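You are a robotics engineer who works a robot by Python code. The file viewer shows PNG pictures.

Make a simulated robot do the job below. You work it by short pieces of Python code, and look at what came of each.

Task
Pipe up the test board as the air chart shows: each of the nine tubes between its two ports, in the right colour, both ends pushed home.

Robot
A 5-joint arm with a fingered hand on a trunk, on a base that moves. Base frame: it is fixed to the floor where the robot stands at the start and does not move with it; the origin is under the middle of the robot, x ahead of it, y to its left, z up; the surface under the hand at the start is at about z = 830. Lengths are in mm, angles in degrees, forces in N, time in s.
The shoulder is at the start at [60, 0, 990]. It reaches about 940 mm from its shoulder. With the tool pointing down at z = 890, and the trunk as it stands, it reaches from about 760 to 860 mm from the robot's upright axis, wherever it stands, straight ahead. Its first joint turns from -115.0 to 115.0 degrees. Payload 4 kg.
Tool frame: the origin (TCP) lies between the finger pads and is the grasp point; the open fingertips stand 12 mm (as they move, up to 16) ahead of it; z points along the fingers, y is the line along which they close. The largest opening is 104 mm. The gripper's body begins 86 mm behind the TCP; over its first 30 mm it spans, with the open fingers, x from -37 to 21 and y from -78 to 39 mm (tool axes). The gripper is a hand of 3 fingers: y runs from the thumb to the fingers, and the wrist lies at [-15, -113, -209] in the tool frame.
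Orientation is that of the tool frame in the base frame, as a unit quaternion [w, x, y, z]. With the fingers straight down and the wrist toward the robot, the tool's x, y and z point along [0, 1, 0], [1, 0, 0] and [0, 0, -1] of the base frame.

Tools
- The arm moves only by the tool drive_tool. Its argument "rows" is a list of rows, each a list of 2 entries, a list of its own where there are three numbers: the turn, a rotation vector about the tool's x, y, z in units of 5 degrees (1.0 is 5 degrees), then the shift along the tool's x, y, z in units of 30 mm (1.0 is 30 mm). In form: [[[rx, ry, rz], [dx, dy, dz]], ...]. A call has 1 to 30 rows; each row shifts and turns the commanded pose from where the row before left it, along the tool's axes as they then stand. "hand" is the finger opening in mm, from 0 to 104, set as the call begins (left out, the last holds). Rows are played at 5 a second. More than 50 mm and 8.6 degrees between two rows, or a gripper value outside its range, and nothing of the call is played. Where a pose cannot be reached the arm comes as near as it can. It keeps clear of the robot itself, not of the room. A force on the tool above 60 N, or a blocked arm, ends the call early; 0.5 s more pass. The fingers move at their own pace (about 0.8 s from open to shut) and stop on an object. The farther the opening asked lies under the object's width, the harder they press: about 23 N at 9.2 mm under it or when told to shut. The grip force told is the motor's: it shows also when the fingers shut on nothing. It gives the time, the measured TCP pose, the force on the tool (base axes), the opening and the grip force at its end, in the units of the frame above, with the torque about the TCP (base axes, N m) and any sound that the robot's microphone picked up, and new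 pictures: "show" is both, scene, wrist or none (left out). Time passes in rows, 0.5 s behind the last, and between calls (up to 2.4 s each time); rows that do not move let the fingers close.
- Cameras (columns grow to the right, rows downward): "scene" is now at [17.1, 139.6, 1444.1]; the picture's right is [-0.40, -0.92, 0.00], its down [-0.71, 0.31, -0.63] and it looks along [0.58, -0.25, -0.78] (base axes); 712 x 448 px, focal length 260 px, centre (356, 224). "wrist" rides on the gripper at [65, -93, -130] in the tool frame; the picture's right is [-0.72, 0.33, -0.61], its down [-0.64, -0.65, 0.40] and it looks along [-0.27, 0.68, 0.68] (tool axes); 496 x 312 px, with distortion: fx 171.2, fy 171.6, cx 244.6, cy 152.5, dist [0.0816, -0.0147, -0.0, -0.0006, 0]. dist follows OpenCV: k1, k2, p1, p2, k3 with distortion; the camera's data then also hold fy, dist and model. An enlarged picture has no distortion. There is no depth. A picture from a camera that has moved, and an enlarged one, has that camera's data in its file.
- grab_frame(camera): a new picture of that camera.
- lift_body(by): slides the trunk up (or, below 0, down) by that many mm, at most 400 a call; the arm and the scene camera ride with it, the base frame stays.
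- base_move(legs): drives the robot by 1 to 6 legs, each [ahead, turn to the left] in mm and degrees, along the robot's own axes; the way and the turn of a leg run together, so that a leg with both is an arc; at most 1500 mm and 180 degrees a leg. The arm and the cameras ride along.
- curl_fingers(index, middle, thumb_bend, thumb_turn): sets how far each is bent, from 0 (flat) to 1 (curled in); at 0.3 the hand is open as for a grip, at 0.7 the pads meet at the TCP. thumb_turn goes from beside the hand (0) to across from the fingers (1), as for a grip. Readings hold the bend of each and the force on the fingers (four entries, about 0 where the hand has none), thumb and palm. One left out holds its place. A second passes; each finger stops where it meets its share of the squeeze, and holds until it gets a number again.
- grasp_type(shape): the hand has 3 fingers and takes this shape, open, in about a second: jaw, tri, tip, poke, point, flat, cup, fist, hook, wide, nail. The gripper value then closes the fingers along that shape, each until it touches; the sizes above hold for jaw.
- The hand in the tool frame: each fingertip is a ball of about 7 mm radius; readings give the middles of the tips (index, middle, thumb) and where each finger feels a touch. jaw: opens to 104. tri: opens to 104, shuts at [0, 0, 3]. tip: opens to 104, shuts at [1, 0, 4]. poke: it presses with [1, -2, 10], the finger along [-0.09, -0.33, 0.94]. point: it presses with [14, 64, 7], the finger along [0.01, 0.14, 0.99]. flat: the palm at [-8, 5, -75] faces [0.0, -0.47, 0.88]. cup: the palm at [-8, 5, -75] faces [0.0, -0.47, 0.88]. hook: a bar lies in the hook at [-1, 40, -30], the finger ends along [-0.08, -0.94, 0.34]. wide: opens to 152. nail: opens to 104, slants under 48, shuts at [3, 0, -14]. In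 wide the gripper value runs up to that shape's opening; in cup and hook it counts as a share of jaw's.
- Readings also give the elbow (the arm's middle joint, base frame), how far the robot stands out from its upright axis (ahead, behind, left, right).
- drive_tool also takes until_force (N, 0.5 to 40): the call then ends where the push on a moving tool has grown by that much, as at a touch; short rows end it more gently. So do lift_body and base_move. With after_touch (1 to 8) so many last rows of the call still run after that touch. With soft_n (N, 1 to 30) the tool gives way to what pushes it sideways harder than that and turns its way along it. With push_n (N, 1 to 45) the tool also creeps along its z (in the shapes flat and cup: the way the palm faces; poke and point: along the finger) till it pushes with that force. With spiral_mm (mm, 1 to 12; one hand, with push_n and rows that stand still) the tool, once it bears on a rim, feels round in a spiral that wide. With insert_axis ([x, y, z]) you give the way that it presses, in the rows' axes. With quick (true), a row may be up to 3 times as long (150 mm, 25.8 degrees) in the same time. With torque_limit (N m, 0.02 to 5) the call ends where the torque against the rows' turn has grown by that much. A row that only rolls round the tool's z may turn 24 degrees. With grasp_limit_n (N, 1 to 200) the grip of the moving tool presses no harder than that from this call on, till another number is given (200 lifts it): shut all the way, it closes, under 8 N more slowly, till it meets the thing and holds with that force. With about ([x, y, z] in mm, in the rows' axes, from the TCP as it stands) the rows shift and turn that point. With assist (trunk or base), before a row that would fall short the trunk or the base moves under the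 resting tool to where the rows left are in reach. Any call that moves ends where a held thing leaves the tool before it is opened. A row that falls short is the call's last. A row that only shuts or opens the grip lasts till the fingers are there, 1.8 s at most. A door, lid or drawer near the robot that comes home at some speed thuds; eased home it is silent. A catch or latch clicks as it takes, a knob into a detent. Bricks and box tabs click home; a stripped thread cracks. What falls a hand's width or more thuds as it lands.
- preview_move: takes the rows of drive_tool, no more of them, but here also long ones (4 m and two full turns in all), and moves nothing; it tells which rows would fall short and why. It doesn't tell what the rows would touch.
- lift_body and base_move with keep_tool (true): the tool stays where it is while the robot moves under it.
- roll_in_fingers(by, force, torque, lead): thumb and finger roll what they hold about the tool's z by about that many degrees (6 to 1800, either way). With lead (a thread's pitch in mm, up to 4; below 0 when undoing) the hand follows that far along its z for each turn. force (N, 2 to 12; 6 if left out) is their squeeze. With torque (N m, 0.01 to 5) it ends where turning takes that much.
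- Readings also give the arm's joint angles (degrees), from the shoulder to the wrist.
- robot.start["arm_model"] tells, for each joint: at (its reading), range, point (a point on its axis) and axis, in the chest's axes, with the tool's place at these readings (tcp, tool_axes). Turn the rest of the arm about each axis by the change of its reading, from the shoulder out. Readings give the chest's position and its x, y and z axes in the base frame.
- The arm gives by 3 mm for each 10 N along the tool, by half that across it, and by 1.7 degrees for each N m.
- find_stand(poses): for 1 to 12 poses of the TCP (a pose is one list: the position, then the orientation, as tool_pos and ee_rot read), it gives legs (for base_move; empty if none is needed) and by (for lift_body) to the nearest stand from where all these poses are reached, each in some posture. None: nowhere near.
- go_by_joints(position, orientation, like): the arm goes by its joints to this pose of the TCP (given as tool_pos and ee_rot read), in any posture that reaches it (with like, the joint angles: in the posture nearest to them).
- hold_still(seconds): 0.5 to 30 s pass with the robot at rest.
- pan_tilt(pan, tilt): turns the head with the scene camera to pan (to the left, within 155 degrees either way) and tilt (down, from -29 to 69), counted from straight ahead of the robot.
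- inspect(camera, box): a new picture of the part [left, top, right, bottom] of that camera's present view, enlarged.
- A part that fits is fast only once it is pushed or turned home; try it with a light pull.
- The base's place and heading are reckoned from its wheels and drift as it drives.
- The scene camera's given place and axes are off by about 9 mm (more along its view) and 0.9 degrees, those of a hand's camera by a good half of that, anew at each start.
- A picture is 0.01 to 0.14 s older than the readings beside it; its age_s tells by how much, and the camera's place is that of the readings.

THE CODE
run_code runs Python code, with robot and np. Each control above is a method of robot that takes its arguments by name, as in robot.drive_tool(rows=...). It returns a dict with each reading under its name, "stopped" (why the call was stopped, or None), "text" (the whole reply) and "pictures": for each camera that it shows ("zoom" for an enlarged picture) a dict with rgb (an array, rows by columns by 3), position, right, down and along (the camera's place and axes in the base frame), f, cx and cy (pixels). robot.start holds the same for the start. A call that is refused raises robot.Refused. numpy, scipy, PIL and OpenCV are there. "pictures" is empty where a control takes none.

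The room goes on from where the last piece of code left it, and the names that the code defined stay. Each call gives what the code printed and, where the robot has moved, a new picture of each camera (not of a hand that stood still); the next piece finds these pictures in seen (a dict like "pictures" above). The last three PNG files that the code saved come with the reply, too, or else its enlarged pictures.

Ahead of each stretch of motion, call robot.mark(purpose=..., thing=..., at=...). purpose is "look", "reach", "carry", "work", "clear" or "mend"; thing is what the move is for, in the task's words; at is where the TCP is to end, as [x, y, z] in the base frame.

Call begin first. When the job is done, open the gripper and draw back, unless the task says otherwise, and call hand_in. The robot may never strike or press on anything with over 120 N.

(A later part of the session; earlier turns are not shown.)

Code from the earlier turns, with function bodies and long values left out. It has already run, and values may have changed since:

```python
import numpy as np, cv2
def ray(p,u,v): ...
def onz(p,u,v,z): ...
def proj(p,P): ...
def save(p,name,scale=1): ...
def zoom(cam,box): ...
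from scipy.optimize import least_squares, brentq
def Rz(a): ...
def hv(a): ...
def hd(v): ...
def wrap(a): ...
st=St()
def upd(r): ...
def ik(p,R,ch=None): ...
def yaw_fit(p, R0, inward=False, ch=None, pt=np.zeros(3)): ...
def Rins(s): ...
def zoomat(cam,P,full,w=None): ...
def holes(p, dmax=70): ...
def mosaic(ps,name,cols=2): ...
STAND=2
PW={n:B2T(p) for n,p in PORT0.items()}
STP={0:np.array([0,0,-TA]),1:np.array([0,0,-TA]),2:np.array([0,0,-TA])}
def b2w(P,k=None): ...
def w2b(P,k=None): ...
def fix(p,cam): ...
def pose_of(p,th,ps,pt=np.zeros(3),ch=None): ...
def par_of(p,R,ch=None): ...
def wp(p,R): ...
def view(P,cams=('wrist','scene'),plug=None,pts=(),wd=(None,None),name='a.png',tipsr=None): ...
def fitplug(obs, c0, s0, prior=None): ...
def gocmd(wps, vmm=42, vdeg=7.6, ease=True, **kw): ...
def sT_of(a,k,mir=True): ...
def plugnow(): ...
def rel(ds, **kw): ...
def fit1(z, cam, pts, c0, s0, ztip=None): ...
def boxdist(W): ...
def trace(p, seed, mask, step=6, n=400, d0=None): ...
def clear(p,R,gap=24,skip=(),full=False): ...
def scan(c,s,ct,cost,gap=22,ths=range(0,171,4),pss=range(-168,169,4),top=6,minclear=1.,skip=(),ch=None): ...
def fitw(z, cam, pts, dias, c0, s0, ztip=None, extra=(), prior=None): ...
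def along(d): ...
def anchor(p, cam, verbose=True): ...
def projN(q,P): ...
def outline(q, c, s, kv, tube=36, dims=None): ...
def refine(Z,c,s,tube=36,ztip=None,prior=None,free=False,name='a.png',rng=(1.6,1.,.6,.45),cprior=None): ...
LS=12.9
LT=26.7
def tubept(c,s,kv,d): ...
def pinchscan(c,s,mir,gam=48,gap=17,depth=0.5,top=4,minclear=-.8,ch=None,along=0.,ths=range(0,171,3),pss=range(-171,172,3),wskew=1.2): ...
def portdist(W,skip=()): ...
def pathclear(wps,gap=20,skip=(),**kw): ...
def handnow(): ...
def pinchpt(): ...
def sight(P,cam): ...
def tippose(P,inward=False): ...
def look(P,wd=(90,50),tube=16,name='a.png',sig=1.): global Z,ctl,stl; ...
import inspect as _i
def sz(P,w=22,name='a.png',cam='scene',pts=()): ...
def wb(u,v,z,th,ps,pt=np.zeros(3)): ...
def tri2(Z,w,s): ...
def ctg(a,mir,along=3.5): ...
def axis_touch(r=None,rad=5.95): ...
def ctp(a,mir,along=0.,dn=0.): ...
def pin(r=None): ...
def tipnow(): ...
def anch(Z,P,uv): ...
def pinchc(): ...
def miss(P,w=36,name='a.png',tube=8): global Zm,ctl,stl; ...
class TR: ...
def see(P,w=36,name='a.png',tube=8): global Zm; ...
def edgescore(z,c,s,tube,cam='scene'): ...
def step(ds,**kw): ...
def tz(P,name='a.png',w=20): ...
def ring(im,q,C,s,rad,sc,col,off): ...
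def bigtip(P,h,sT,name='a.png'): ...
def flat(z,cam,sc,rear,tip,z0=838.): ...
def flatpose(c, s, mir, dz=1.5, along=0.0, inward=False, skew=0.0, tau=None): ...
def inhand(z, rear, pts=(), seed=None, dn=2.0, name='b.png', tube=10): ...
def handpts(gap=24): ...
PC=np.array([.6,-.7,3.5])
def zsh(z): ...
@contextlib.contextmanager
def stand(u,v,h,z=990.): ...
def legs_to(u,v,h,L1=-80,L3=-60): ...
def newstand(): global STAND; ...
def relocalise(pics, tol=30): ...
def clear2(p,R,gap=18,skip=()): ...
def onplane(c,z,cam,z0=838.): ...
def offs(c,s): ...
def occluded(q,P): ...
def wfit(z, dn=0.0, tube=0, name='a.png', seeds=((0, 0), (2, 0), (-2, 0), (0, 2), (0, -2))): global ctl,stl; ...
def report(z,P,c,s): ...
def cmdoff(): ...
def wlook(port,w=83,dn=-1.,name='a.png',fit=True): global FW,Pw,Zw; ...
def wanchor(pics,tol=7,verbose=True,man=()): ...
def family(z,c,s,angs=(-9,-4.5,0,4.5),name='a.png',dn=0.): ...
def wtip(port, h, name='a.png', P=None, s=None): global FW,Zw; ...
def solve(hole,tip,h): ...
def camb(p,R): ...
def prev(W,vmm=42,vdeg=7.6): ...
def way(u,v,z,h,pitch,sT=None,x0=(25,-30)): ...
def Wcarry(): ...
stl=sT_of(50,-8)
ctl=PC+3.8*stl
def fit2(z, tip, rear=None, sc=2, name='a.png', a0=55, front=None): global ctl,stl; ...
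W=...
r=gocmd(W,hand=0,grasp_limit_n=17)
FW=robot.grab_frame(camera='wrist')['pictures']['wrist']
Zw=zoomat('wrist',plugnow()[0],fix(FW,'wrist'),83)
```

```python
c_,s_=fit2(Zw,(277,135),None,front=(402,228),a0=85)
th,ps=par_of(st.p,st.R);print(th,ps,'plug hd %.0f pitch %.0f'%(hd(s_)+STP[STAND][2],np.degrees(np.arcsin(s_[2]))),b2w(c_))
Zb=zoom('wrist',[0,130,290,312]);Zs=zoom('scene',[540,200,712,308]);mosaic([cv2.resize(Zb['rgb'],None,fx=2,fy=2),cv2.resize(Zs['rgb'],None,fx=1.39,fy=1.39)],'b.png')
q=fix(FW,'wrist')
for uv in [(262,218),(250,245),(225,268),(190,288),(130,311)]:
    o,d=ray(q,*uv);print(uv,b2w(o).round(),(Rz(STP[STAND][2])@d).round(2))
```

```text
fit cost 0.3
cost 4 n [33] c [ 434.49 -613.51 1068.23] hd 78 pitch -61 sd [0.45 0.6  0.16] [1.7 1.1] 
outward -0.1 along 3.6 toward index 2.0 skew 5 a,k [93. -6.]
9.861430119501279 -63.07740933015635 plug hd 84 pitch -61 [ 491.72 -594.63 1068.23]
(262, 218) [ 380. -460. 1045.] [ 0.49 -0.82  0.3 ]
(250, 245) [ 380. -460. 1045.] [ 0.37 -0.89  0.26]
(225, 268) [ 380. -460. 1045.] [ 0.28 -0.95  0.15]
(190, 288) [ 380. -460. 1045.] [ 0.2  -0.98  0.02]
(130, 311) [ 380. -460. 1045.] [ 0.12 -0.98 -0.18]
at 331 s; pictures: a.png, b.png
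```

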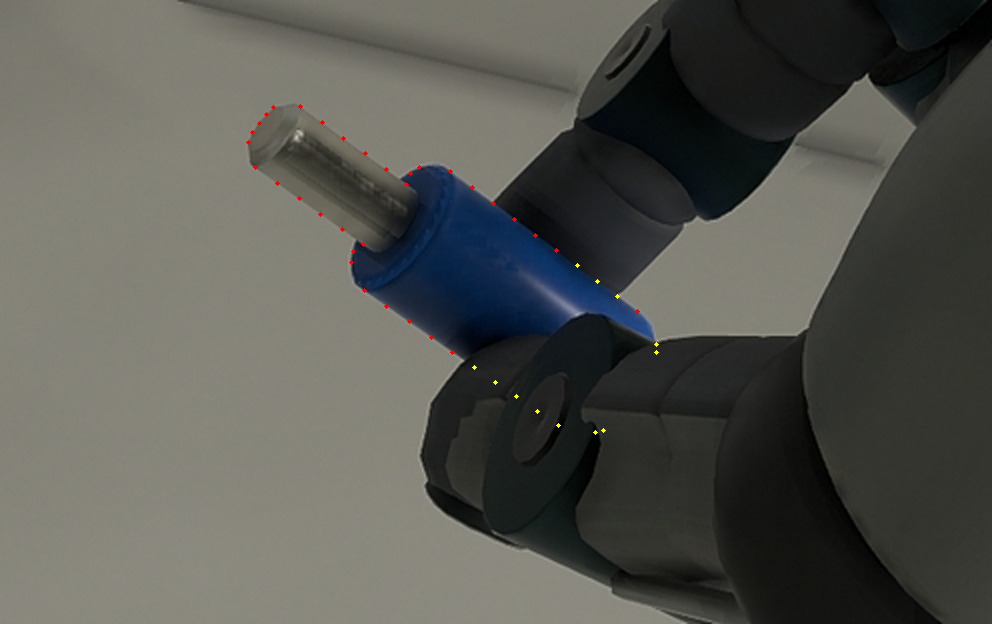

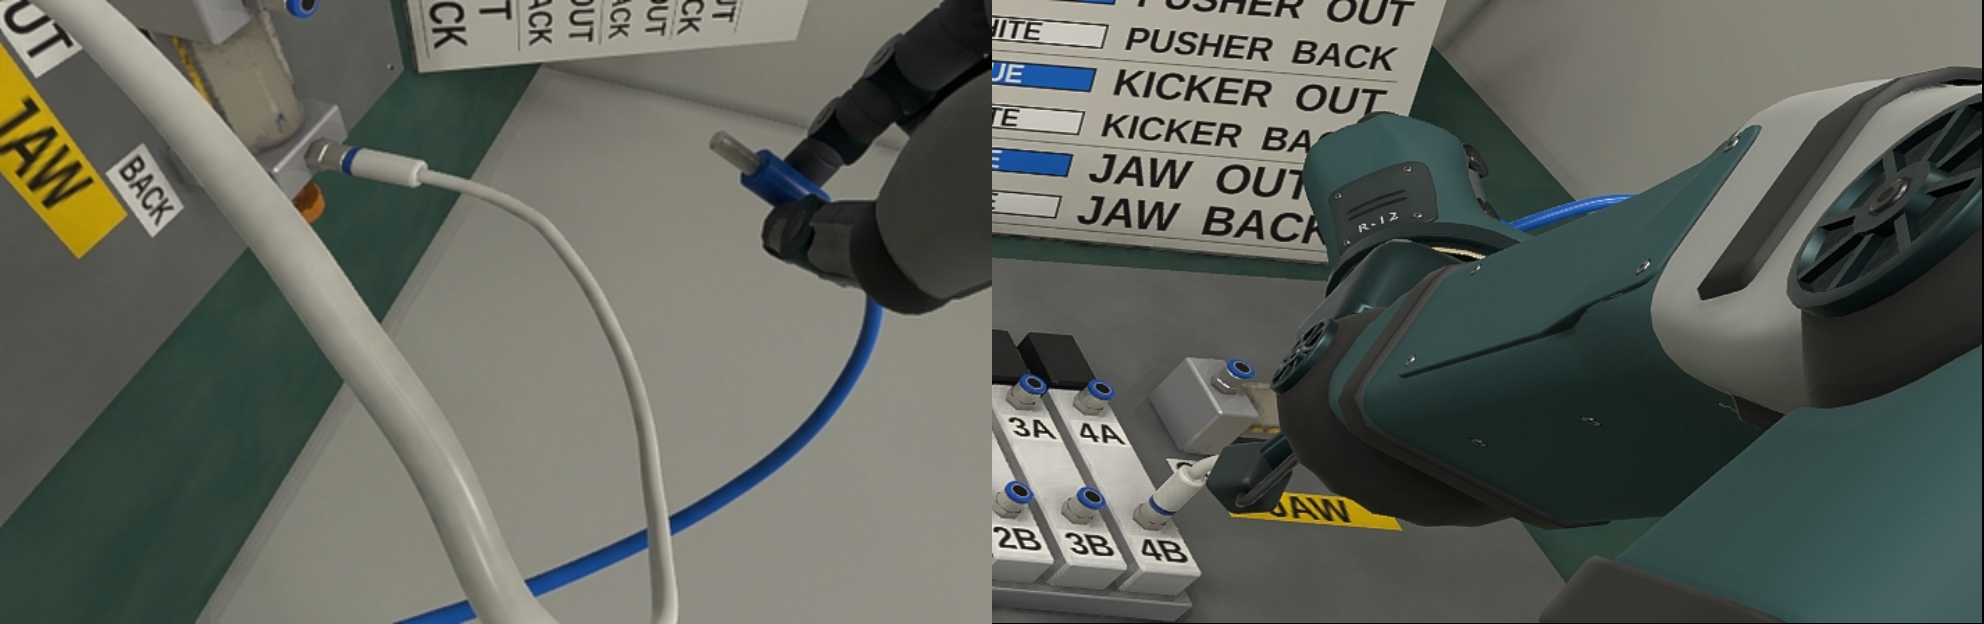

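```python
def hpose(P,a,pt=None):
    # hand attitude that would hold a plug of angle a upright; tool point pt at P
    pt=PC if pt is None else pt;R=yaw_fit(P,Rins(sT_of(a,-4)),False,pt=pt);return P-R@pt,R
PJ=w2b(PW['JO']);tipT=ctl+LT*stl
p1,R1=hpose(PJ+[0,0,22],50,tipT);zh=R1[:,2]*[1,1,0];zh/=np.linalg.norm(zh)
for nm,P_ in (('look',PJ+[0,0,22]),('pre',PJ+zh*13+[0,0,-6])):
    p,R=hpose(P_,50,tipT);s_=R@stl;print(nm,b2w(p),par_of(p,R),ik(p,R)[0].round(),'pitch %.0f'%np.degrees(np.arcsin(s_[2])),hd(s_),hd(zh),'cam',camb(p,R).round(),clear2(p,R,12))
W=[np.r_[st.p*.5+p1*.5+[12,-8,12],22,-63],wp(p1,R1)];P=pathclear(W,12,vmm=22,vdeg=4)
```

```text
look [ 553.24 -643.61  944.85] (np.float64(28.04367354241714), np.float64(-59.98588298906657)) [ 31.  54.   0.  82.   0. -17. -60.] pitch -47 93.88110802058712 -87.3353111609464 cam [ 440. -503.  974.] (40.1, 35.8, [68.0, -100.0, -137.0])
pre [ 554.79 -656.51  916.85] (np.float64(28.04367354241714), np.float64(-59.98588298906654)) [ 32.  58.   0.  78.   0. -18. -60.] pitch -47 93.21664668226695 -87.3353111609464 cam [ 443. -515.  946.] (24.4, 6.6, [68.0, -100.0, -137.0])
n 9 all ok True qmin [ 31.  34.   0.  82.   0. -39. -63.] qmax [ 31.  54.   0. 108.   0. -17. -60.]
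[134.5, 124.1, 112.7, 99.7, 85.1, 69.9, 53.9, 41.6, 35.8]
at 331 s; pictures: none, as the robot has not moved
```

```python
p1,R1=hpose(PJ+[0,0,14],46,tipT)
W=[np.r_[st.p*.5+p1*.5+[12,-8,12],22,-62],wp(p1,R1)]
robot.mark(purpose='mend',thing='blue tube, plug has turned in the fingers',at=p1.round(1).tolist())
r=gocmd(W,vmm=22,vdeg=4);pin()
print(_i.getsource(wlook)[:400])
FW=robot.grab_frame(camera='wrist')['pictures']['wrist'];Zw=zoomat('wrist',PJ+[0,0,18],fix(FW,'wrist'),83);save(Zw,'a.png',2);print(holes(Zw),proj(fix(Zw,'wrist'),PJ))
```

```text
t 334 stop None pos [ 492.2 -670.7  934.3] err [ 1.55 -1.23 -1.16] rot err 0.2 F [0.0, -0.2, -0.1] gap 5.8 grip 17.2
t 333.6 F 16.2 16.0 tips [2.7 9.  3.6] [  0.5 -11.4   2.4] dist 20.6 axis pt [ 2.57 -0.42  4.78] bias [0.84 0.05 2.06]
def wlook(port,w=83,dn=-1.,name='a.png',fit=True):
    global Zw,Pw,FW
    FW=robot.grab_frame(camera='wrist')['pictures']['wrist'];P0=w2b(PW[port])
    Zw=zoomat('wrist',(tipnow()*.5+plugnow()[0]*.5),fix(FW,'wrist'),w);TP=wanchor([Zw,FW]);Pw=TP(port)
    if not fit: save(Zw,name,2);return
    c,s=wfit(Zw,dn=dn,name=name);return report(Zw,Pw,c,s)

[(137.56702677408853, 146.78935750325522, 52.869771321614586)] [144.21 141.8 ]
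at 334 s; pictures: scene, wrist, a.png
```

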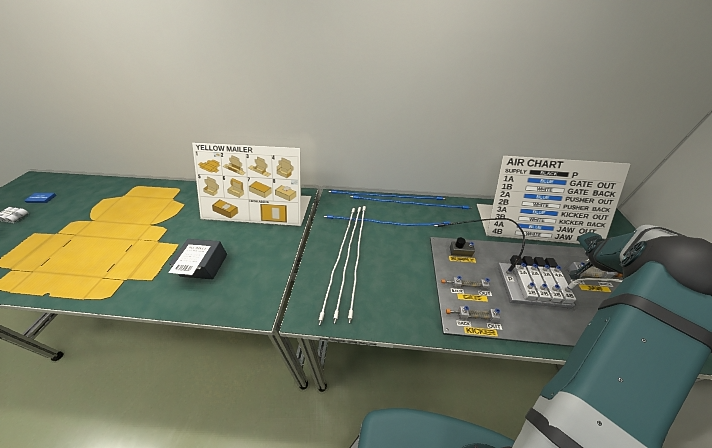

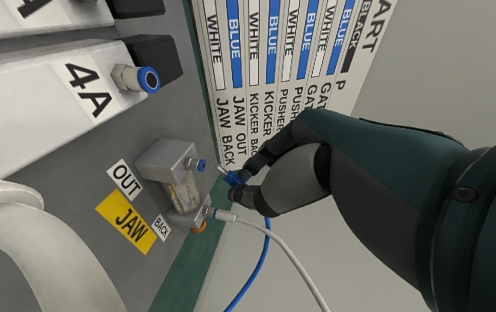

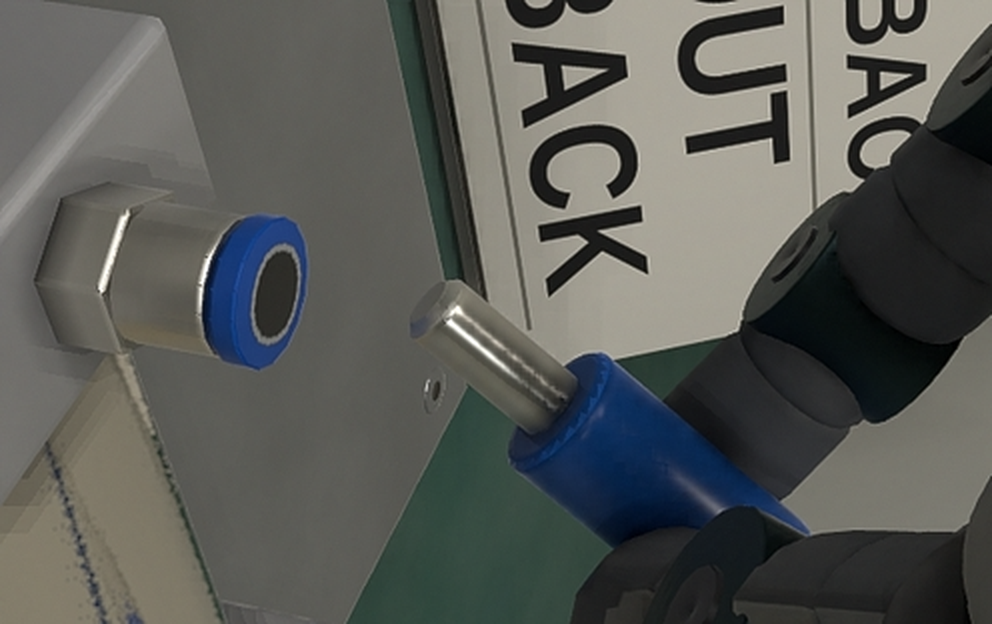

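```python
TP=wanchor([Zw,FW]);Pw=TP('JO')
c_,s_=fit2(Zw,(438,308),None,front=(563,412),a0=93)
print('tip-port',tipnow()-Pw,'zh',zh,'y',st.R[:,1])
```

```text
anchor [('JO', 0.01), ('4A', 0.02)] [-2.22  1.48  0.25 -0.09  0.01  0.02] sd [0.38 0.34 0.27]
fit cost 0.5
cost 5 n [32] c [ 490.91 -669.3   928.36] hd 87 pitch -42 sd [0.38 0.55 0.25] [2.6 2.6] 
outward 0.4 along 3.5 toward index -0.2 skew 3 a,k [94. -2.]
tip-port [ 3.19 -2.25 11.79] zh [ 0.05 -1.   -0.  ] y [ 1.   -0.05  0.07]
at 334 s; pictures: a.png
```

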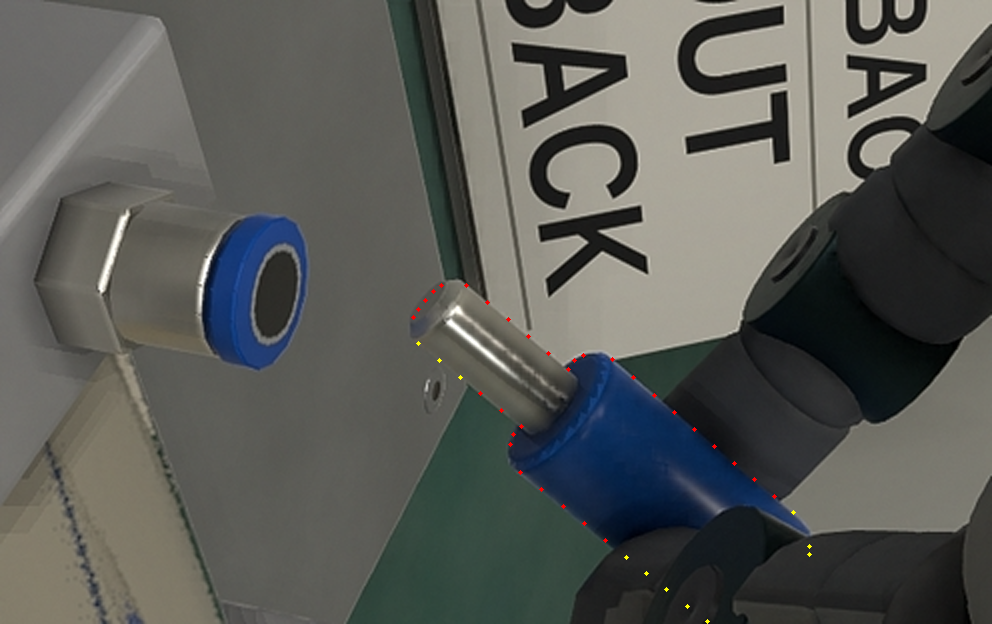

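```python
up=np.array([0,0,1.]);pc0=plugnow()[0]-3.5*plugnow()[1]
pts=[(29,27.5),(33.5,23),(34,17.5),(33.5,13),(30.4,12.7),(27.5,15.5),(24.5,18),(20.5,20.3),(16.5,21.6),(12.5,22.4),(9,22.7),(6,22.7)]
lat=(tipnow()-pc0);lat=lat-zh*(lat@zh)-up*lat[2]
Ps=[pc0]+[Pw+zh*a+up*b-lat*.5 for a,b in pts];D=np.diff(Ps,axis=0);print(D[0],lat)
r=rel(D.tolist(),grasp_limit_n=17);pin()
FW=robot.grab_frame(camera='wrist')['pictures']['wrist'];Zw=zoomat('wrist',Pw+[0,0,12],fix(FW,'wrist'),83);save(Zw,'a.png',2)
```

```text
[-1.77 -4.39 -4.53] [2.21 0.1  0.  ]
t 336 stopped in row 12: the held thing left the tool; the commanded pose is now the measured one pos [ 489.1 -654.9  923.7] F [-0.5, 0.3, -0.2] None fing [0.0, 0.0, 0.0, 0.1, 0.1, 0.0] []
no pinch [[0.9, 5.2, 4.9], [0.5, -8.2, 3.2]] None [0.0, 0.0, 0.0, 0.1, 0.1, 0.0]
at 337 s; pictures: scene, wrist, a.png
```

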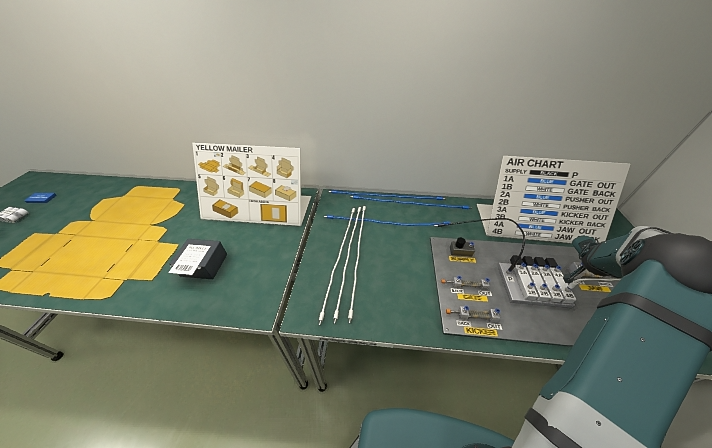

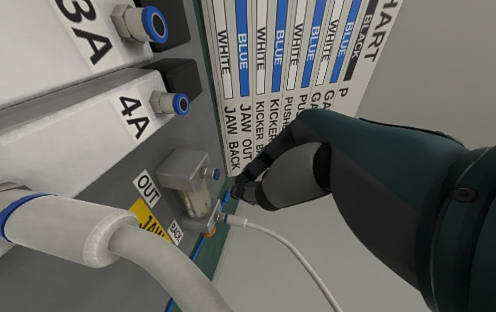

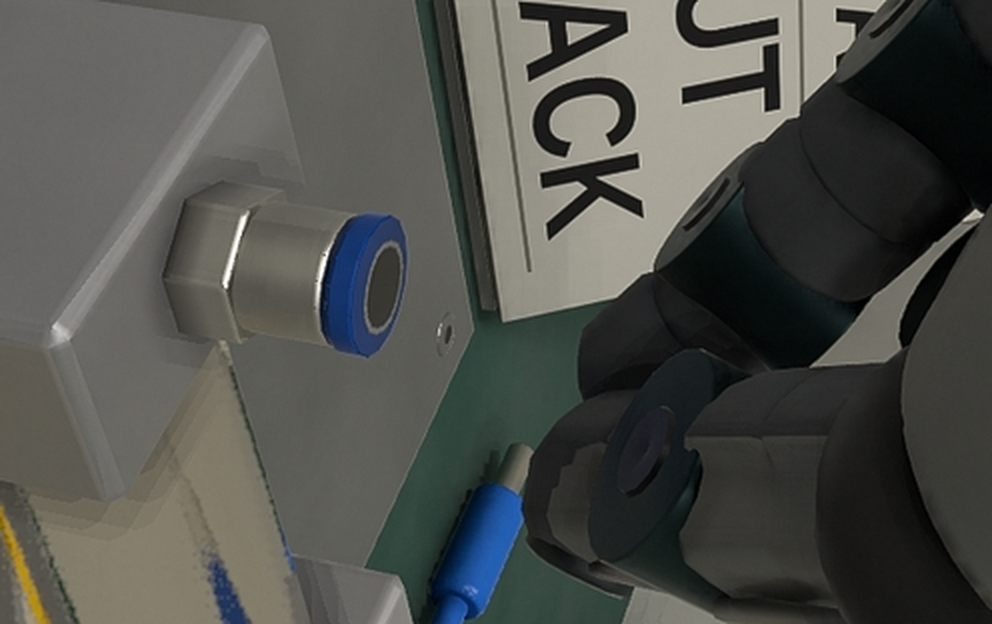

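```python
print(r['text'][:200],[l for l in r['text'].split('\n') if 'heard' in l])
q=fix(Zw,'wrist');print(b2w(onz(q,515/2,455/2,838)),b2w(onz(q,455/2,605/2,838)))
q=fix(FW,'wrist')
for uv in [(205,235),(190,262),(170,303)]: print(b2w(onz(q,*uv,835)))
Zb=zoom('wrist',[110,170,330,308]);save(Zb,'b.png',2)
```

```text
clock: 336.4
tool_pos: [489.1, -654.9, 923.7]
ee_rot: [0.29, 0.675, 0.628, -0.257]
wrist_force: [-0.5, 0.3, -0.2]
ft_torque: [0.02, 0.0, -0.02]
finger_gap: 0.0
grip_force: 10.2
shape: tip
bend: [0.67, []
[ 690.67 -840.79  838.  ] [ 653.58 -841.97  838.  ]
[ 566.08 -822.76  835.  ]
[ 517.4  -809.78  835.  ]
[ 467.49 -804.82  835.  ]
at 337 s; pictures: b.png
```

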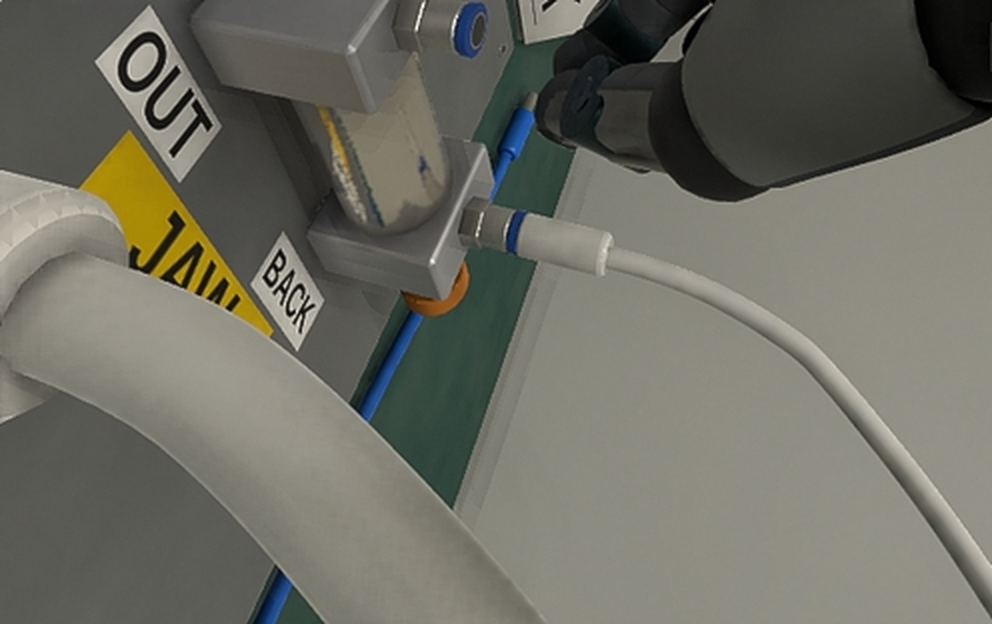

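```python
robot.mark(purpose='look',thing='blue tube that sprang out',at=st.p.round(1).tolist())
r=upd(robot.pan_tilt(pan=-35,tilt=48));SF=r['pictures']['scene']
Zs=zoomat('scene',w2b(np.array([220,-790,825.])),fix(SF,'scene'),119);save(Zs,'a.png',2)
```

```text
at 338 s; pictures: scene, wrist, a.png
```

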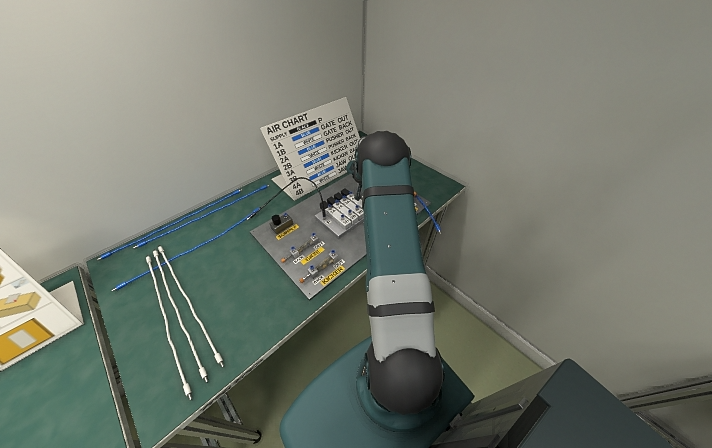

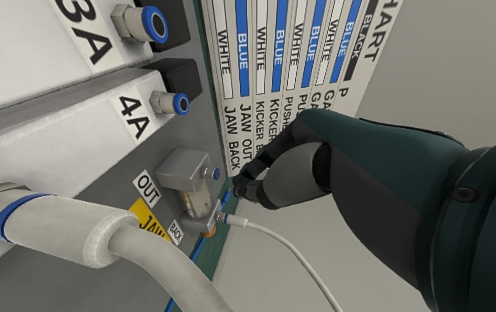

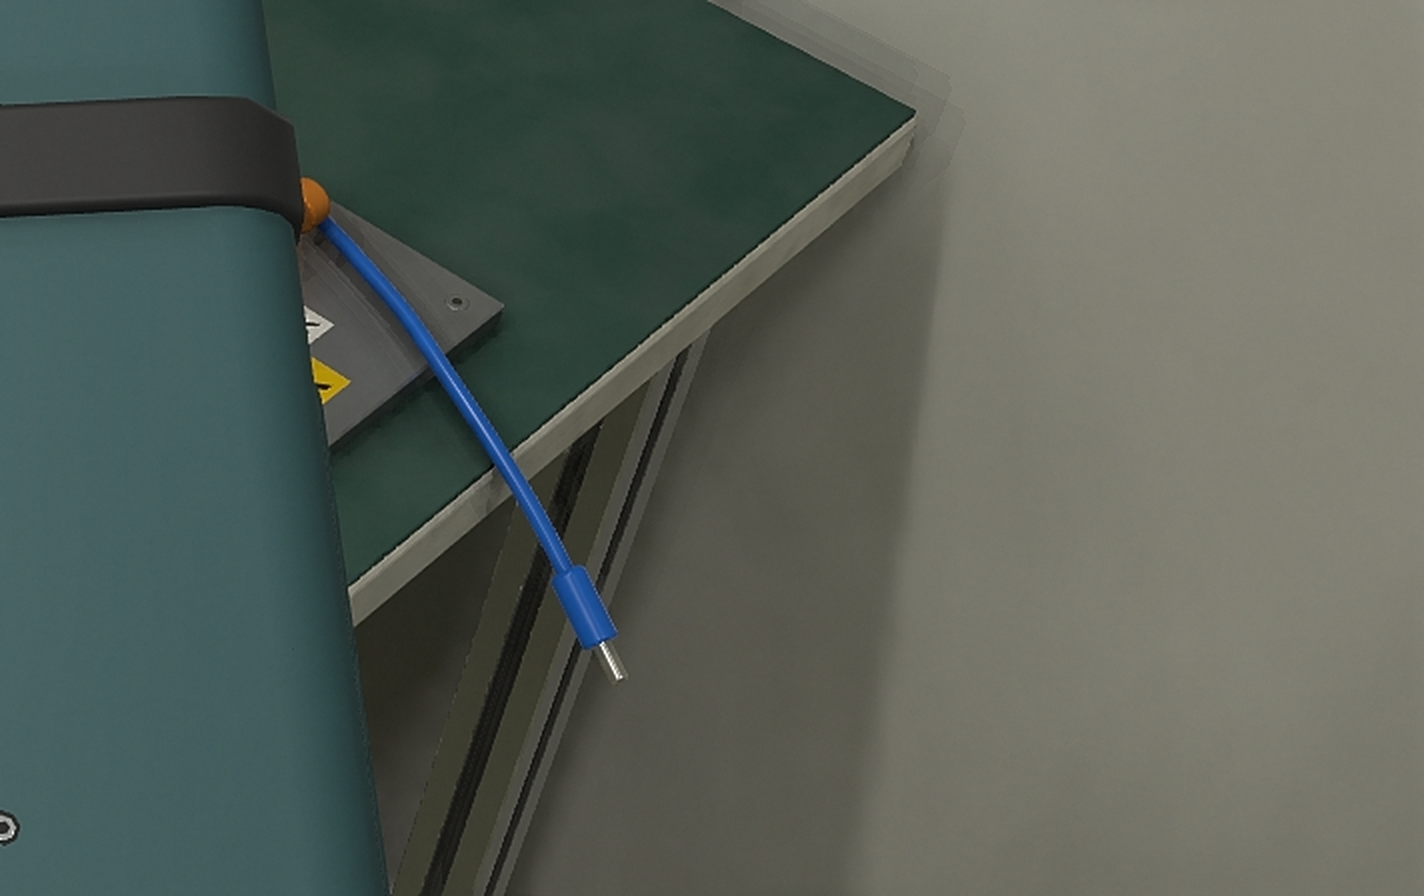

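```python
q=fix(Zs,'scene')
for uv,z in (((330,220),845),((400,308),845),((445,372),844),((505,462),838)): print(b2w(onz(q,uv[0]/2,uv[1]/2,z)))
for zr,zt in ((830,820),(826,812),(820,802),(812,790)):
    A=onz(q,568/2,570/2,zr);B=onz(q,620/2,680/2,zt);s=(B-A);print(b2w(A),b2w(B),'len %.1f hd %.0f pitch %.0f'%(np.linalg.norm(s),hd(s)+STP[STAND][2],np.degrees(np.arcsin(s[2]/np.linalg.norm(s)))))
A=onz(q,568/2,570/2,826);B=onz(q,620/2,680/2,812);s=(B-A)/np.linalg.norm(B-A);c=A+LS*s
def cost(a,k,th,ps): return None if not(25<a<55 and -10<k<4) else abs(a-40)+abs(k+3)
res=scan(c,s,PC+2*sT_of(40,-3),cost,26,top=14)
for p,R,th,ps in res[:14]: print(th,ps,'y pitch %.0f'%np.degrees(np.arcsin(R[2,1])),'z pitch %.0f'%np.degrees(np.arcsin(R[2,2])),'cam',camb(p,R).round())
```

```text
[ 371.25 -767.75  845.  ]
[ 326.98 -749.12  845.  ]
[ 298.13 -735.74  844.  ]
[ 261.99 -721.39  838.  ]
[ 222.76 -703.77  830.  ] [ 187.78 -685.7   820.  ] len 40.6 hd 153 pitch -14
[ 224.22 -707.46  826.  ] [ 190.28 -692.78  812.  ] len 39.5 hd 157 pitch -21
[ 226.4  -712.98  820.  ] [ 193.4  -701.63  802.  ] len 39.3 hd 161 pitch -27
[ 229.31 -720.35  812.  ] [ 197.15 -712.25  790.  ] len 39.8 hd 166 pitch -34
e 15.9 th 108 ps -112 a 49 k 4 (2.3, [-10.0, 31.0, -40.0]) [  55.   82.    0.   30.    0.   86. -112.]
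e 18.3 th 104 ps -112 a 52 k 3 (2.5, [-10.0, 31.0, -40.0]) [  55.   75.    0.   43.    0.   76. -112.]
108 -112 y pitch -29 z pitch -56 cam [ 193. -705. 1006.]
104 -112 y pitch -31 z pitch -56 cam [ 187. -693. 1005.]
at 338 s; pictures: none, as the robot has not moved
```

```python
def gpose(c,s,a,k=-3,along=2.,x0=None,mir=True):
    # hand poses that see the plug under (a,k); the pinch 'along' behind the sleeve's middle
    sT=sT_of(a,k,mir);P=c-along*s;out=[]
    for g in ([x0] if x0 is not None else [(th,ps) for th in (20,60,100,140) for ps in (-130,-50,50,130)]):
        so=least_squares(lambda x:pose_of(P,x[0],x[1],PC)[1]@sT-s,g);x=np.array([(so.x[0]+90)%360-90,wrap(so.x[1])])
        if so.cost<1e-6 and not any(np.abs(x-o[2]).max()<1 for o in out): out.append((*pose_of(P,x[0],x[1],PC),x))
    return out
def gshow(c,s,As=(35,42,50),Ks=(-10,-3,4),mir=True,gap=22,along=2.):
    for a in As:
        for k in Ks:
            for p,R,x in gpose(c,s,a,k,along,mir=mir):
                q,_,ok=ik(p,R)
                if x[0]<-20 or x[0]>175: continue
                print('a',a,'k',k,'th,ps',x.round(),ok,q[[0,1,3,5]].round(),'ypitch %.0f zpitch %.0f'%tuple(np.degrees(np.arcsin(R[2,1:]))),clear2(p,R,gap))
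gshow(c,s)
```

```text
a 35 k -10 th,ps [106. -88.] False [56. 91. 12. 93.] ypitch -36 zpitch -50 (17.9, -9.7, [4.0, 41.0, -39.0])
a 35 k -3 th,ps [115. -97.] False [ 55.  92.  12. 100.] ypitch -30 zpitch -49 (20.9, -5.8, [-10.0, 31.0, -40.0])
a 35 k 4 th,ps [ 124. -109.] False [ 55.  93.  12. 109.] ypitch -21 zpitch -51 (25.1, -0.8, [-10.0, 31.0, -40.0])
a 42 k -10 th,ps [101. -92.] True [55. 75. 43. 73.] ypitch -36 zpitch -52 (18.6, -8.5, [4.0, 41.0, -39.0])
a 42 k -3 th,ps [ 108. -100.] False [55. 91. 12. 95.] ypitch -32 zpitch -52 (21.5, -3.5, [-10.0, 31.0, -40.0])
a 42 k 4 th,ps [ 116. -111.] False [ 55.  92.  12. 102.] ypitch -25 zpitch -54 (25.4, 0.8, [-10.0, 31.0, -40.0])
a 50 k -10 th,ps [ 94. -96.] True [55. 67. 58. 58.] ypitch -36 zpitch -53 (19.3, -5.4, [4.0, 41.0, -39.0])
a 50 k -3 th,ps [ 101. -104.] True [55. 73. 47. 70.] ypitch -34 zpitch -54 (22.3, -1.2, [-10.0, 31.0, -40.0])
a 50 k 4 th,ps [ 108. -113.] True [55. 81. 32. 84.] ypitch -29 zpitch -56 (26.0, 2.6, [-10.0, 31.0, -40.0])
at 338 s; pictures: none, as the robot has not moved
```

```python
with stand(25,-143,-8,1140): gshow(c,s,As=(36,42,48),Ks=(-3,3))
with stand(45,-146,-8,1140): gshow(c,s,As=(36,42,48),Ks=(-3,3))
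print(b2w(st.p),par_of(st.p,st.R))
```

```text
a 36 k -3 th,ps [ 120. -112.] True [ 65.  88.  23. 100.] ypitch -22 zpitch -53 (22.0, -0.8, [-10.0, 30.0, -32.0])
a 36 k 3 th,ps [ 162. -155.] False [ 66.  99.  12. 141.] ypitch 31 zpitch -50 (38.9, 20.4, [0.0, -36.0, -66.0])
a 36 k 3 th,ps [ 134. -127.] False [ 65.  95.  12. 117.] ypitch -6 zpitch -56 (27.5, 8.0, [-10.0, 30.0, -32.0])
a 42 k -3 th,ps [ 113. -113.] True [65. 74. 48. 80.] ypitch -26 zpitch -56 (22.2, -0.0, [-10.0, 30.0, -32.0])
a 42 k 3 th,ps [ 173. -170.] False [ 66. 101.  12. 150.] ypitch 45 zpitch -43 (38.5, -0.5, [-15.0, -90.0, -178.0])
a 42 k 3 th,ps [ 122. -124.] True [ 65.  87.  24. 101.] ypitch -16 zpitch -59 (26.4, 5.7, [-10.0, 30.0, -32.0])
a 48 k -3 th,ps [ 105. -114.] True [65. 66. 62. 67.] ypitch -30 zpitch -57 (22.5, 0.9, [-10.0, 30.0, -32.0])
a 48 k 3 th,ps [ 113. -123.] True [65. 72. 51. 80.] ypitch -22 zpitch -60 (26.2, 5.3, [-10.0, 30.0, -32.0])
a 36 k -3 th,ps [ 172. -158.] False [ 68. 102.  12. 148.] ypitch 41 zpitch -41 (39.3, -2.1, [-15.0, -90.0, -178.0])
a 36 k -3 th,ps [ 122. -115.] True [ 66.  87.  25. 101.] ypitch -19 zpitch -54 (22.4, 0.3, [-10.0, 30.0, -32.0])
a 36 k 3 th,ps [ 153. -147.] False [ 67.  98.  12. 133.] ypitch 18 zpitch -54 (34.7, 22.4, [-10.0, 30.0, -32.0])
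a 36 k 3 th,ps [ 141. -136.] False [ 67.  96.  12. 123.] ypitch 4 zpitch -57 (29.9, 13.9, [-10.0, 30.0, -32.0])
a 42 k -3 th,ps [ 114. -115.] True [66. 73. 50. 81.] ypitch -24 zpitch -57 (22.4, 0.6, [-10.0, 30.0, -32.0])
a 42 k 3 th,ps [ 169. -166.] False [ 68. 101.  12. 146.] ypitch 40 zpitch -47 (39.7, 11.7, [-15.0, -66.0, -146.0])
a 42 k 3 th,ps [ 125. -128.] True [ 67.  87.  24. 103.] ypitch -13 zpitch -60 (27.0, 7.6, [-10.0, 30.0, -32.0])
a 48 k -3 th,ps [ 106. -116.] True [66. 65. 64. 67.] ypitch -29 zpitch -57 (22.6, 1.2, [-10.0, 30.0, -32.0])
a 48 k 3 th,ps [ 114. -126.] True [67. 72. 52. 80.] ypitch -21 zpitch -61 (26.4, 6.2, [-10.0, 30.0, -32.0])
[ 549.73 -630.96  923.8 ] (np.float64(31.166450056596517), np.float64(-56.1900032352186))
at 338 s; pictures: none, as the robot has not moved
```

```python
for u0,zc in ((-20,1140),(0,1140),(0,1240)):
  with stand(u0,-128-(u0+80)*.142,-8,zc):
    print('stand',u0,zc);gshow(c,s,As=(42,),Ks=(3,))
    for w in (wb(215,-690,1150,62,-92),wb(230,-640,1280,58,-90),wb(320,-520,1285,56,-88),wb(430,-370,1270,54,-86),wb(470,-350,1150,48,-80),wb(490,-480,1080,42,-68)):
        p,R=pose_of(w[:3],w[3],w[4]);s_=R@sT_of(42,-3);qq,_,ok=ik(p,R);hh=hd(s_)+STP[STAND][2]+180
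        print('  ',b2w(p).round(),ok,qq.round(),'tube dir %.0f pitch %.0f y hd %.0f'%(wrap(hh),np.degrees(np.arcsin(s_[2])),hd(R[:,1])+STP[STAND][2]),'tail',(b2w(p)+140*hv(hh)).round()[:2])
```

```text
stand -20 1140
a 42 k 3 th,ps [ 118. -117.] False [ 61.  92.  12. 104.] ypitch -21 zpitch -56 (25.5, 3.1, [-10.0, 30.0, -32.0])
   [ 215. -690. 1150.] True [ 61.  16.   0.  95.   0.  41. -92.] tube dir -10 pitch -53 y hd 4 tail [ 353. -714.]
   [ 230. -640. 1280.] True [ 57.   4.   0.  90.   0.  54. -90.] tube dir -4 pitch -56 y hd 3 tail [ 370. -650.]
   [ 320. -520. 1285.] True [ 41.  -8.   0. 102.   0.  51. -88.] tube dir 12 pitch -58 y hd 17 tail [ 457. -490.]
   [ 430. -370. 1270.] True [ 18. -12.   0. 109.   0.  47. -86.] tube dir 36 pitch -60 y hd 38 tail [ 543. -287.]
   [ 470. -350. 1150.] True [ 14.  -5.   0. 125.   0.  18. -80.] tube dir 43 pitch -66 y hd 36 tail [ 573. -255.]
   [ 490. -480. 1080.] True [ 26.  13.   0. 118.   0.   1. -68.] tube dir 25 pitch -76 y hd 15 tail [ 616. -420.]
stand 0 1140
a 42 k 3 th,ps [ 120. -120.] False [ 62.  90.  17. 103.] ypitch -19 zpitch -57 (25.9, 4.1, [-10.0, 30.0, -32.0])
   [ 215. -690. 1150.] True [ 62.  14.   0.  97.   0.  41. -92.] tube dir -12 pitch -53 y hd 2 tail [ 352. -718.]
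   [ 230. -640. 1280.] True [ 59.   2.   0.  92.   0.  54. -90.] tube dir -6 pitch -56 y hd 1 tail [ 369. -654.]
   [ 320. -520. 1285.] True [ 43. -10.   0. 105.   0.  51. -88.] tube dir 11 pitch -58 y hd 15 tail [ 458. -494.]
   [ 430. -370. 1270.] True [ 18. -15.   0. 112.   0.  47. -86.] tube dir 35 pitch -60 y hd 37 tail [ 544. -289.]
   [ 470. -350. 1150.] True [ 14.  -8.   0. 128.   0.  18. -80.] tube dir 42 pitch -66 y hd 35 tail [ 574. -256.]
   [ 490. -480. 1080.] True [ 27.  10.   0. 122.   0.   0. -68.] tube dir 25 pitch -76 y hd 14 tail [ 617. -422.]
stand 0 1240
a 42 k 3 th,ps [ 120. -120.] False [ 62. 101.  12.  97.] ypitch -19 zpitch -57 (25.9, 4.1, [-10.0, 30.0, -32.0])
   [ 215. -690. 1150.] True [ 62.  21.   0. 105.   0.  26. -92.] tube dir -12 pitch -53 y hd 2 tail [ 352. -718.]
   [ 230. -640. 1280.] True [ 59.   4.   0. 106.   0.  38. -90.] tube dir -6 pitch -56 y hd 1 tail [ 369. -654.]
   [ 320. -520. 1285.] True [ 43.  -8.   0. 119.   0.  35. -88.] tube dir 11 pitch -58 y hd 15 tail [ 458. -494.]
   [ 430. -370. 1270.] True [ 18. -12.   0. 126.   0.  30. -86.] tube dir 35 pitch -60 y hd 37 tail [ 544. -289.]
   [ 470. -350. 1150.] True [ 14.   2.   0. 136.   0.  -0. -80.] tube dir 42 pitch -66 y hd 35 tail [ 574. -256.]
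   [ 490. -480. 1080.] True [ 27.  23.   0. 125.   0. -16. -68.] tube dir 25 pitch -76 y hd 14 tail [ 617. -422.]
at 338 s; pictures: none, as the robot has not moved
```

```python
st.cmd=None;th,ps=par_of(st.p,st.R)
W=[np.r_[st.p-st.R[:,2]*45+[0,0,25],th+3,ps],wb(480,-540,1100,45,-62),wb(300,-610,1080,75,-95),wb(135,-680,950,105,-118)]
P=pathclear(W,20)
print([camb(p,R).round().tolist() for p,R in P[:8]])
robot.mark(purpose='mend',thing='blue tube that sprang out, fetch its near plug',at=c.round(1).tolist())
r=gocmd(W,hand=24)
r=upd(robot.base_move(legs=[[108,0]]));print(r['stopped'],r['clock'],st.base);newstand()
Z1=zoom('scene',[255,215,375,300]);relocalise([(Z1,'scene')])
Z=view(c,plug=(c,s),wd=(120,100))
```

```text
n 17 all ok True qmin [  28.   22.    0.   67.    0.  -13. -118.] qmax [ 62.  52.   0.  96.   0.  76. -56.]
[36.9, 74.0, 106.1, 124.5, 149.4, 160.9, 155.1, 153.7, 159.7, 169.8, 177.2, 177.2, 176.4, 169.1, 157.1, 151.6, 150.0]
[[438.0, -481.0, 987.0], [434.0, -464.0, 1029.0], [425.0, -448.0, 1071.0], [411.0, -433.0, 1112.0], [391.0, -421.0, 1152.0], [363.0, -419.0, 1182.0], [333.0, -434.0, 1195.0], [305.0, -455.0, 1205.0]]
t 342 stop None pos [  70.7 -667.   947.6] err [-0.84 -0.52 -2.4 ] rot err 0.2 F [-0.4, 0.3, 0.6] gap 21.0 grip 0.0
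None 343.9 [   8.3 -122.3  -13.1]
[('KB', np.float64(0.1)), ('KO', np.float64(0.1)), ('GB', np.float64(0.0)), ('GO', np.float64(0.1)), ('1B', np.float64(0.0)), ('SUP', np.float64(0.1)), ('2B', np.float64(0.0)), ('3B', np.float64(0.0)), ('1A', np.float64(0.0)), ('2A', np.float64(0.0))] [  5.5  -23.33   5.09] base at [  24.61 -144.41    0.  ] hd -8.0
at 344 s; pictures: scene, wrist, a.png
```

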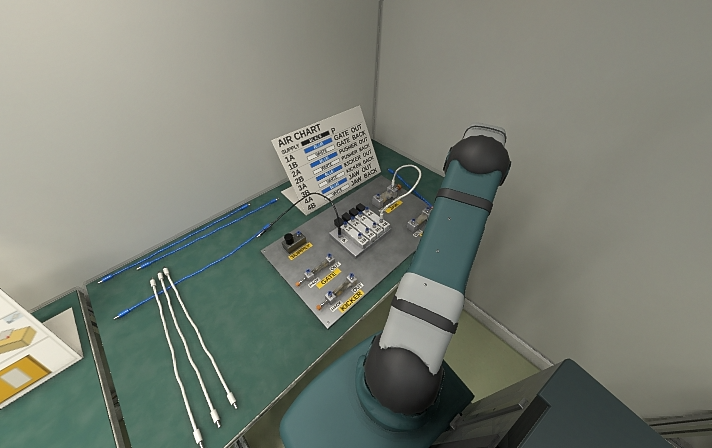

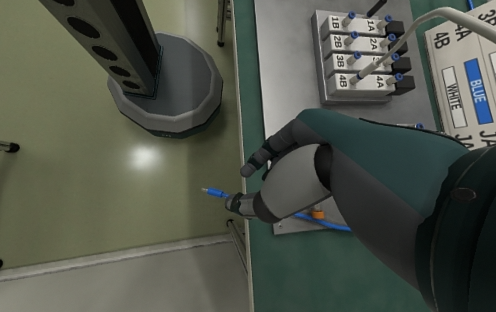

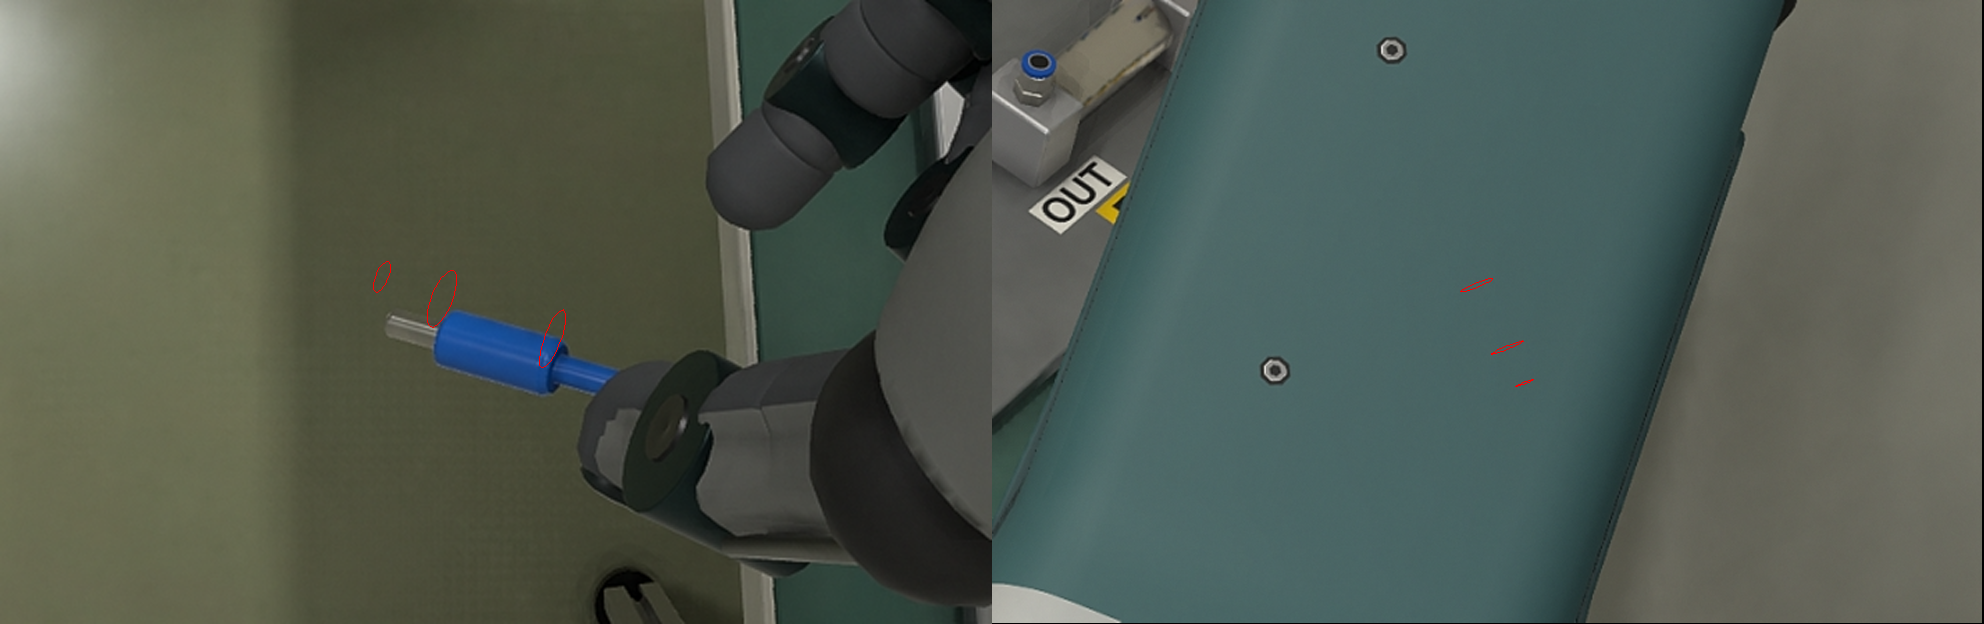

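```python
def restand(p,k):
    # a picture taken at stand k, in the present stand's base frame
    S0,S1=STP[k],STP[STAND];R=Rz(S0[2]-S1[2]);q=dict(p)
    q['position']=Rz(-S1[2])@(Rz(S0[2])@np.array(p['position'])+[S0[0]-S1[0],S0[1]-S1[1],0])
    for n in ('right','down','along'): q[n]=R@np.array(p[n])
    return q
Zs0=restand(Zs,STAND-1);Zw=Z['wrist']
c,s=fitplug([(Zs0,'scene',-LS,568/2,570/2,.5),(Zs0,'scene',LT,620/2,680/2,.5),(Zw,'wrist',-LS,558/2,367/2,.5),(Zw,'wrist',LT,389/2,324/2,.5)],c,s)
c,s,kv=refine({'wrist':Zw,'scene':Zs0},c,s,tube=12,rng=(1.,.6,.45))
print(b2w(c),hd(s)+STP[STAND][2])
gshow(c,s,As=(38,42),Ks=(-3,0,3))
Zb=zoom('wrist',[270,180,370,243]);save(Zb,'b.png',2)
```

```text
fit cost 6.0
cost 26 n [60, 57] c [ 148.27 -703.88  810.21] hd 157 pitch -26 sd [0.12 0.07 0.17] [0.2 0.6] 
[ 215.59 -711.29  810.21] 161.6090287318867
a 38 k -3 th,ps [ 167. -163.] False [ 66. 101.  12. 144.] ypitch 37 zpitch -48 (36.9, 4.0, [-15.0, -66.0, -146.0])
a 38 k -3 th,ps [ 111. -115.] True [64. 74. 49. 78.] ypitch -26 zpitch -57 (20.7, -6.5, [-10.0, 31.0, -40.0])
a 38 k 0 th,ps [ 160. -160.] False [ 66.  99.  12. 139.] ypitch 30 zpitch -53 (37.2, 14.6, [0.0, -36.0, -66.0])
a 38 k 0 th,ps [ 117. -122.] True [64. 81. 36. 90.] ypitch -20 zpitch -59 (23.3, -3.7, [-10.0, 31.0, -40.0])
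a 38 k 3 th,ps [ 152. -156.] False [ 65.  98.  12. 132.] ypitch 21 zpitch -59 (36.6, 19.9, [-9.0, 1.0, -44.0])
a 38 k 3 th,ps [ 125. -131.] False [ 64.  94.  12. 109.] ypitch -11 zpitch -62 (27.0, 2.5, [-10.0, 31.0, -40.0])
a 42 k -3 th,ps [ 172. -170.] False [ 66. 102.  12. 148.] ypitch 44 zpitch -44 (36.0, -7.1, [-15.0, -90.0, -178.0])
a 42 k -3 th,ps [ 105. -115.] True [64. 68. 60. 67.] ypitch -29 zpitch -57 (20.6, -5.8, [-10.0, 31.0, -40.0])
a 42 k 0 th,ps [ 167. -169.] False [ 66. 100.  12. 144.] ypitch 38 zpitch -49 (36.0, 6.9, [-15.0, -66.0, -146.0])
a 42 k 0 th,ps [ 110. -121.] True [64. 72. 52. 76.] ypitch -25 zpitch -59 (22.9, -3.6, [-10.0, 31.0, -40.0])
a 42 k 3 th,ps [ 160. -167.] False [ 66.  99.  12. 139.] ypitch 32 zpitch -55 (36.2, 16.3, [0.0, -36.0, -66.0])
a 42 k 3 th,ps [ 116. -128.] True [64. 78. 42. 86.] ypitch -19 zpitch -62 (25.6, 0.1, [-10.0, 31.0, -40.0])
at 344 s; pictures: a.png, b.png
```

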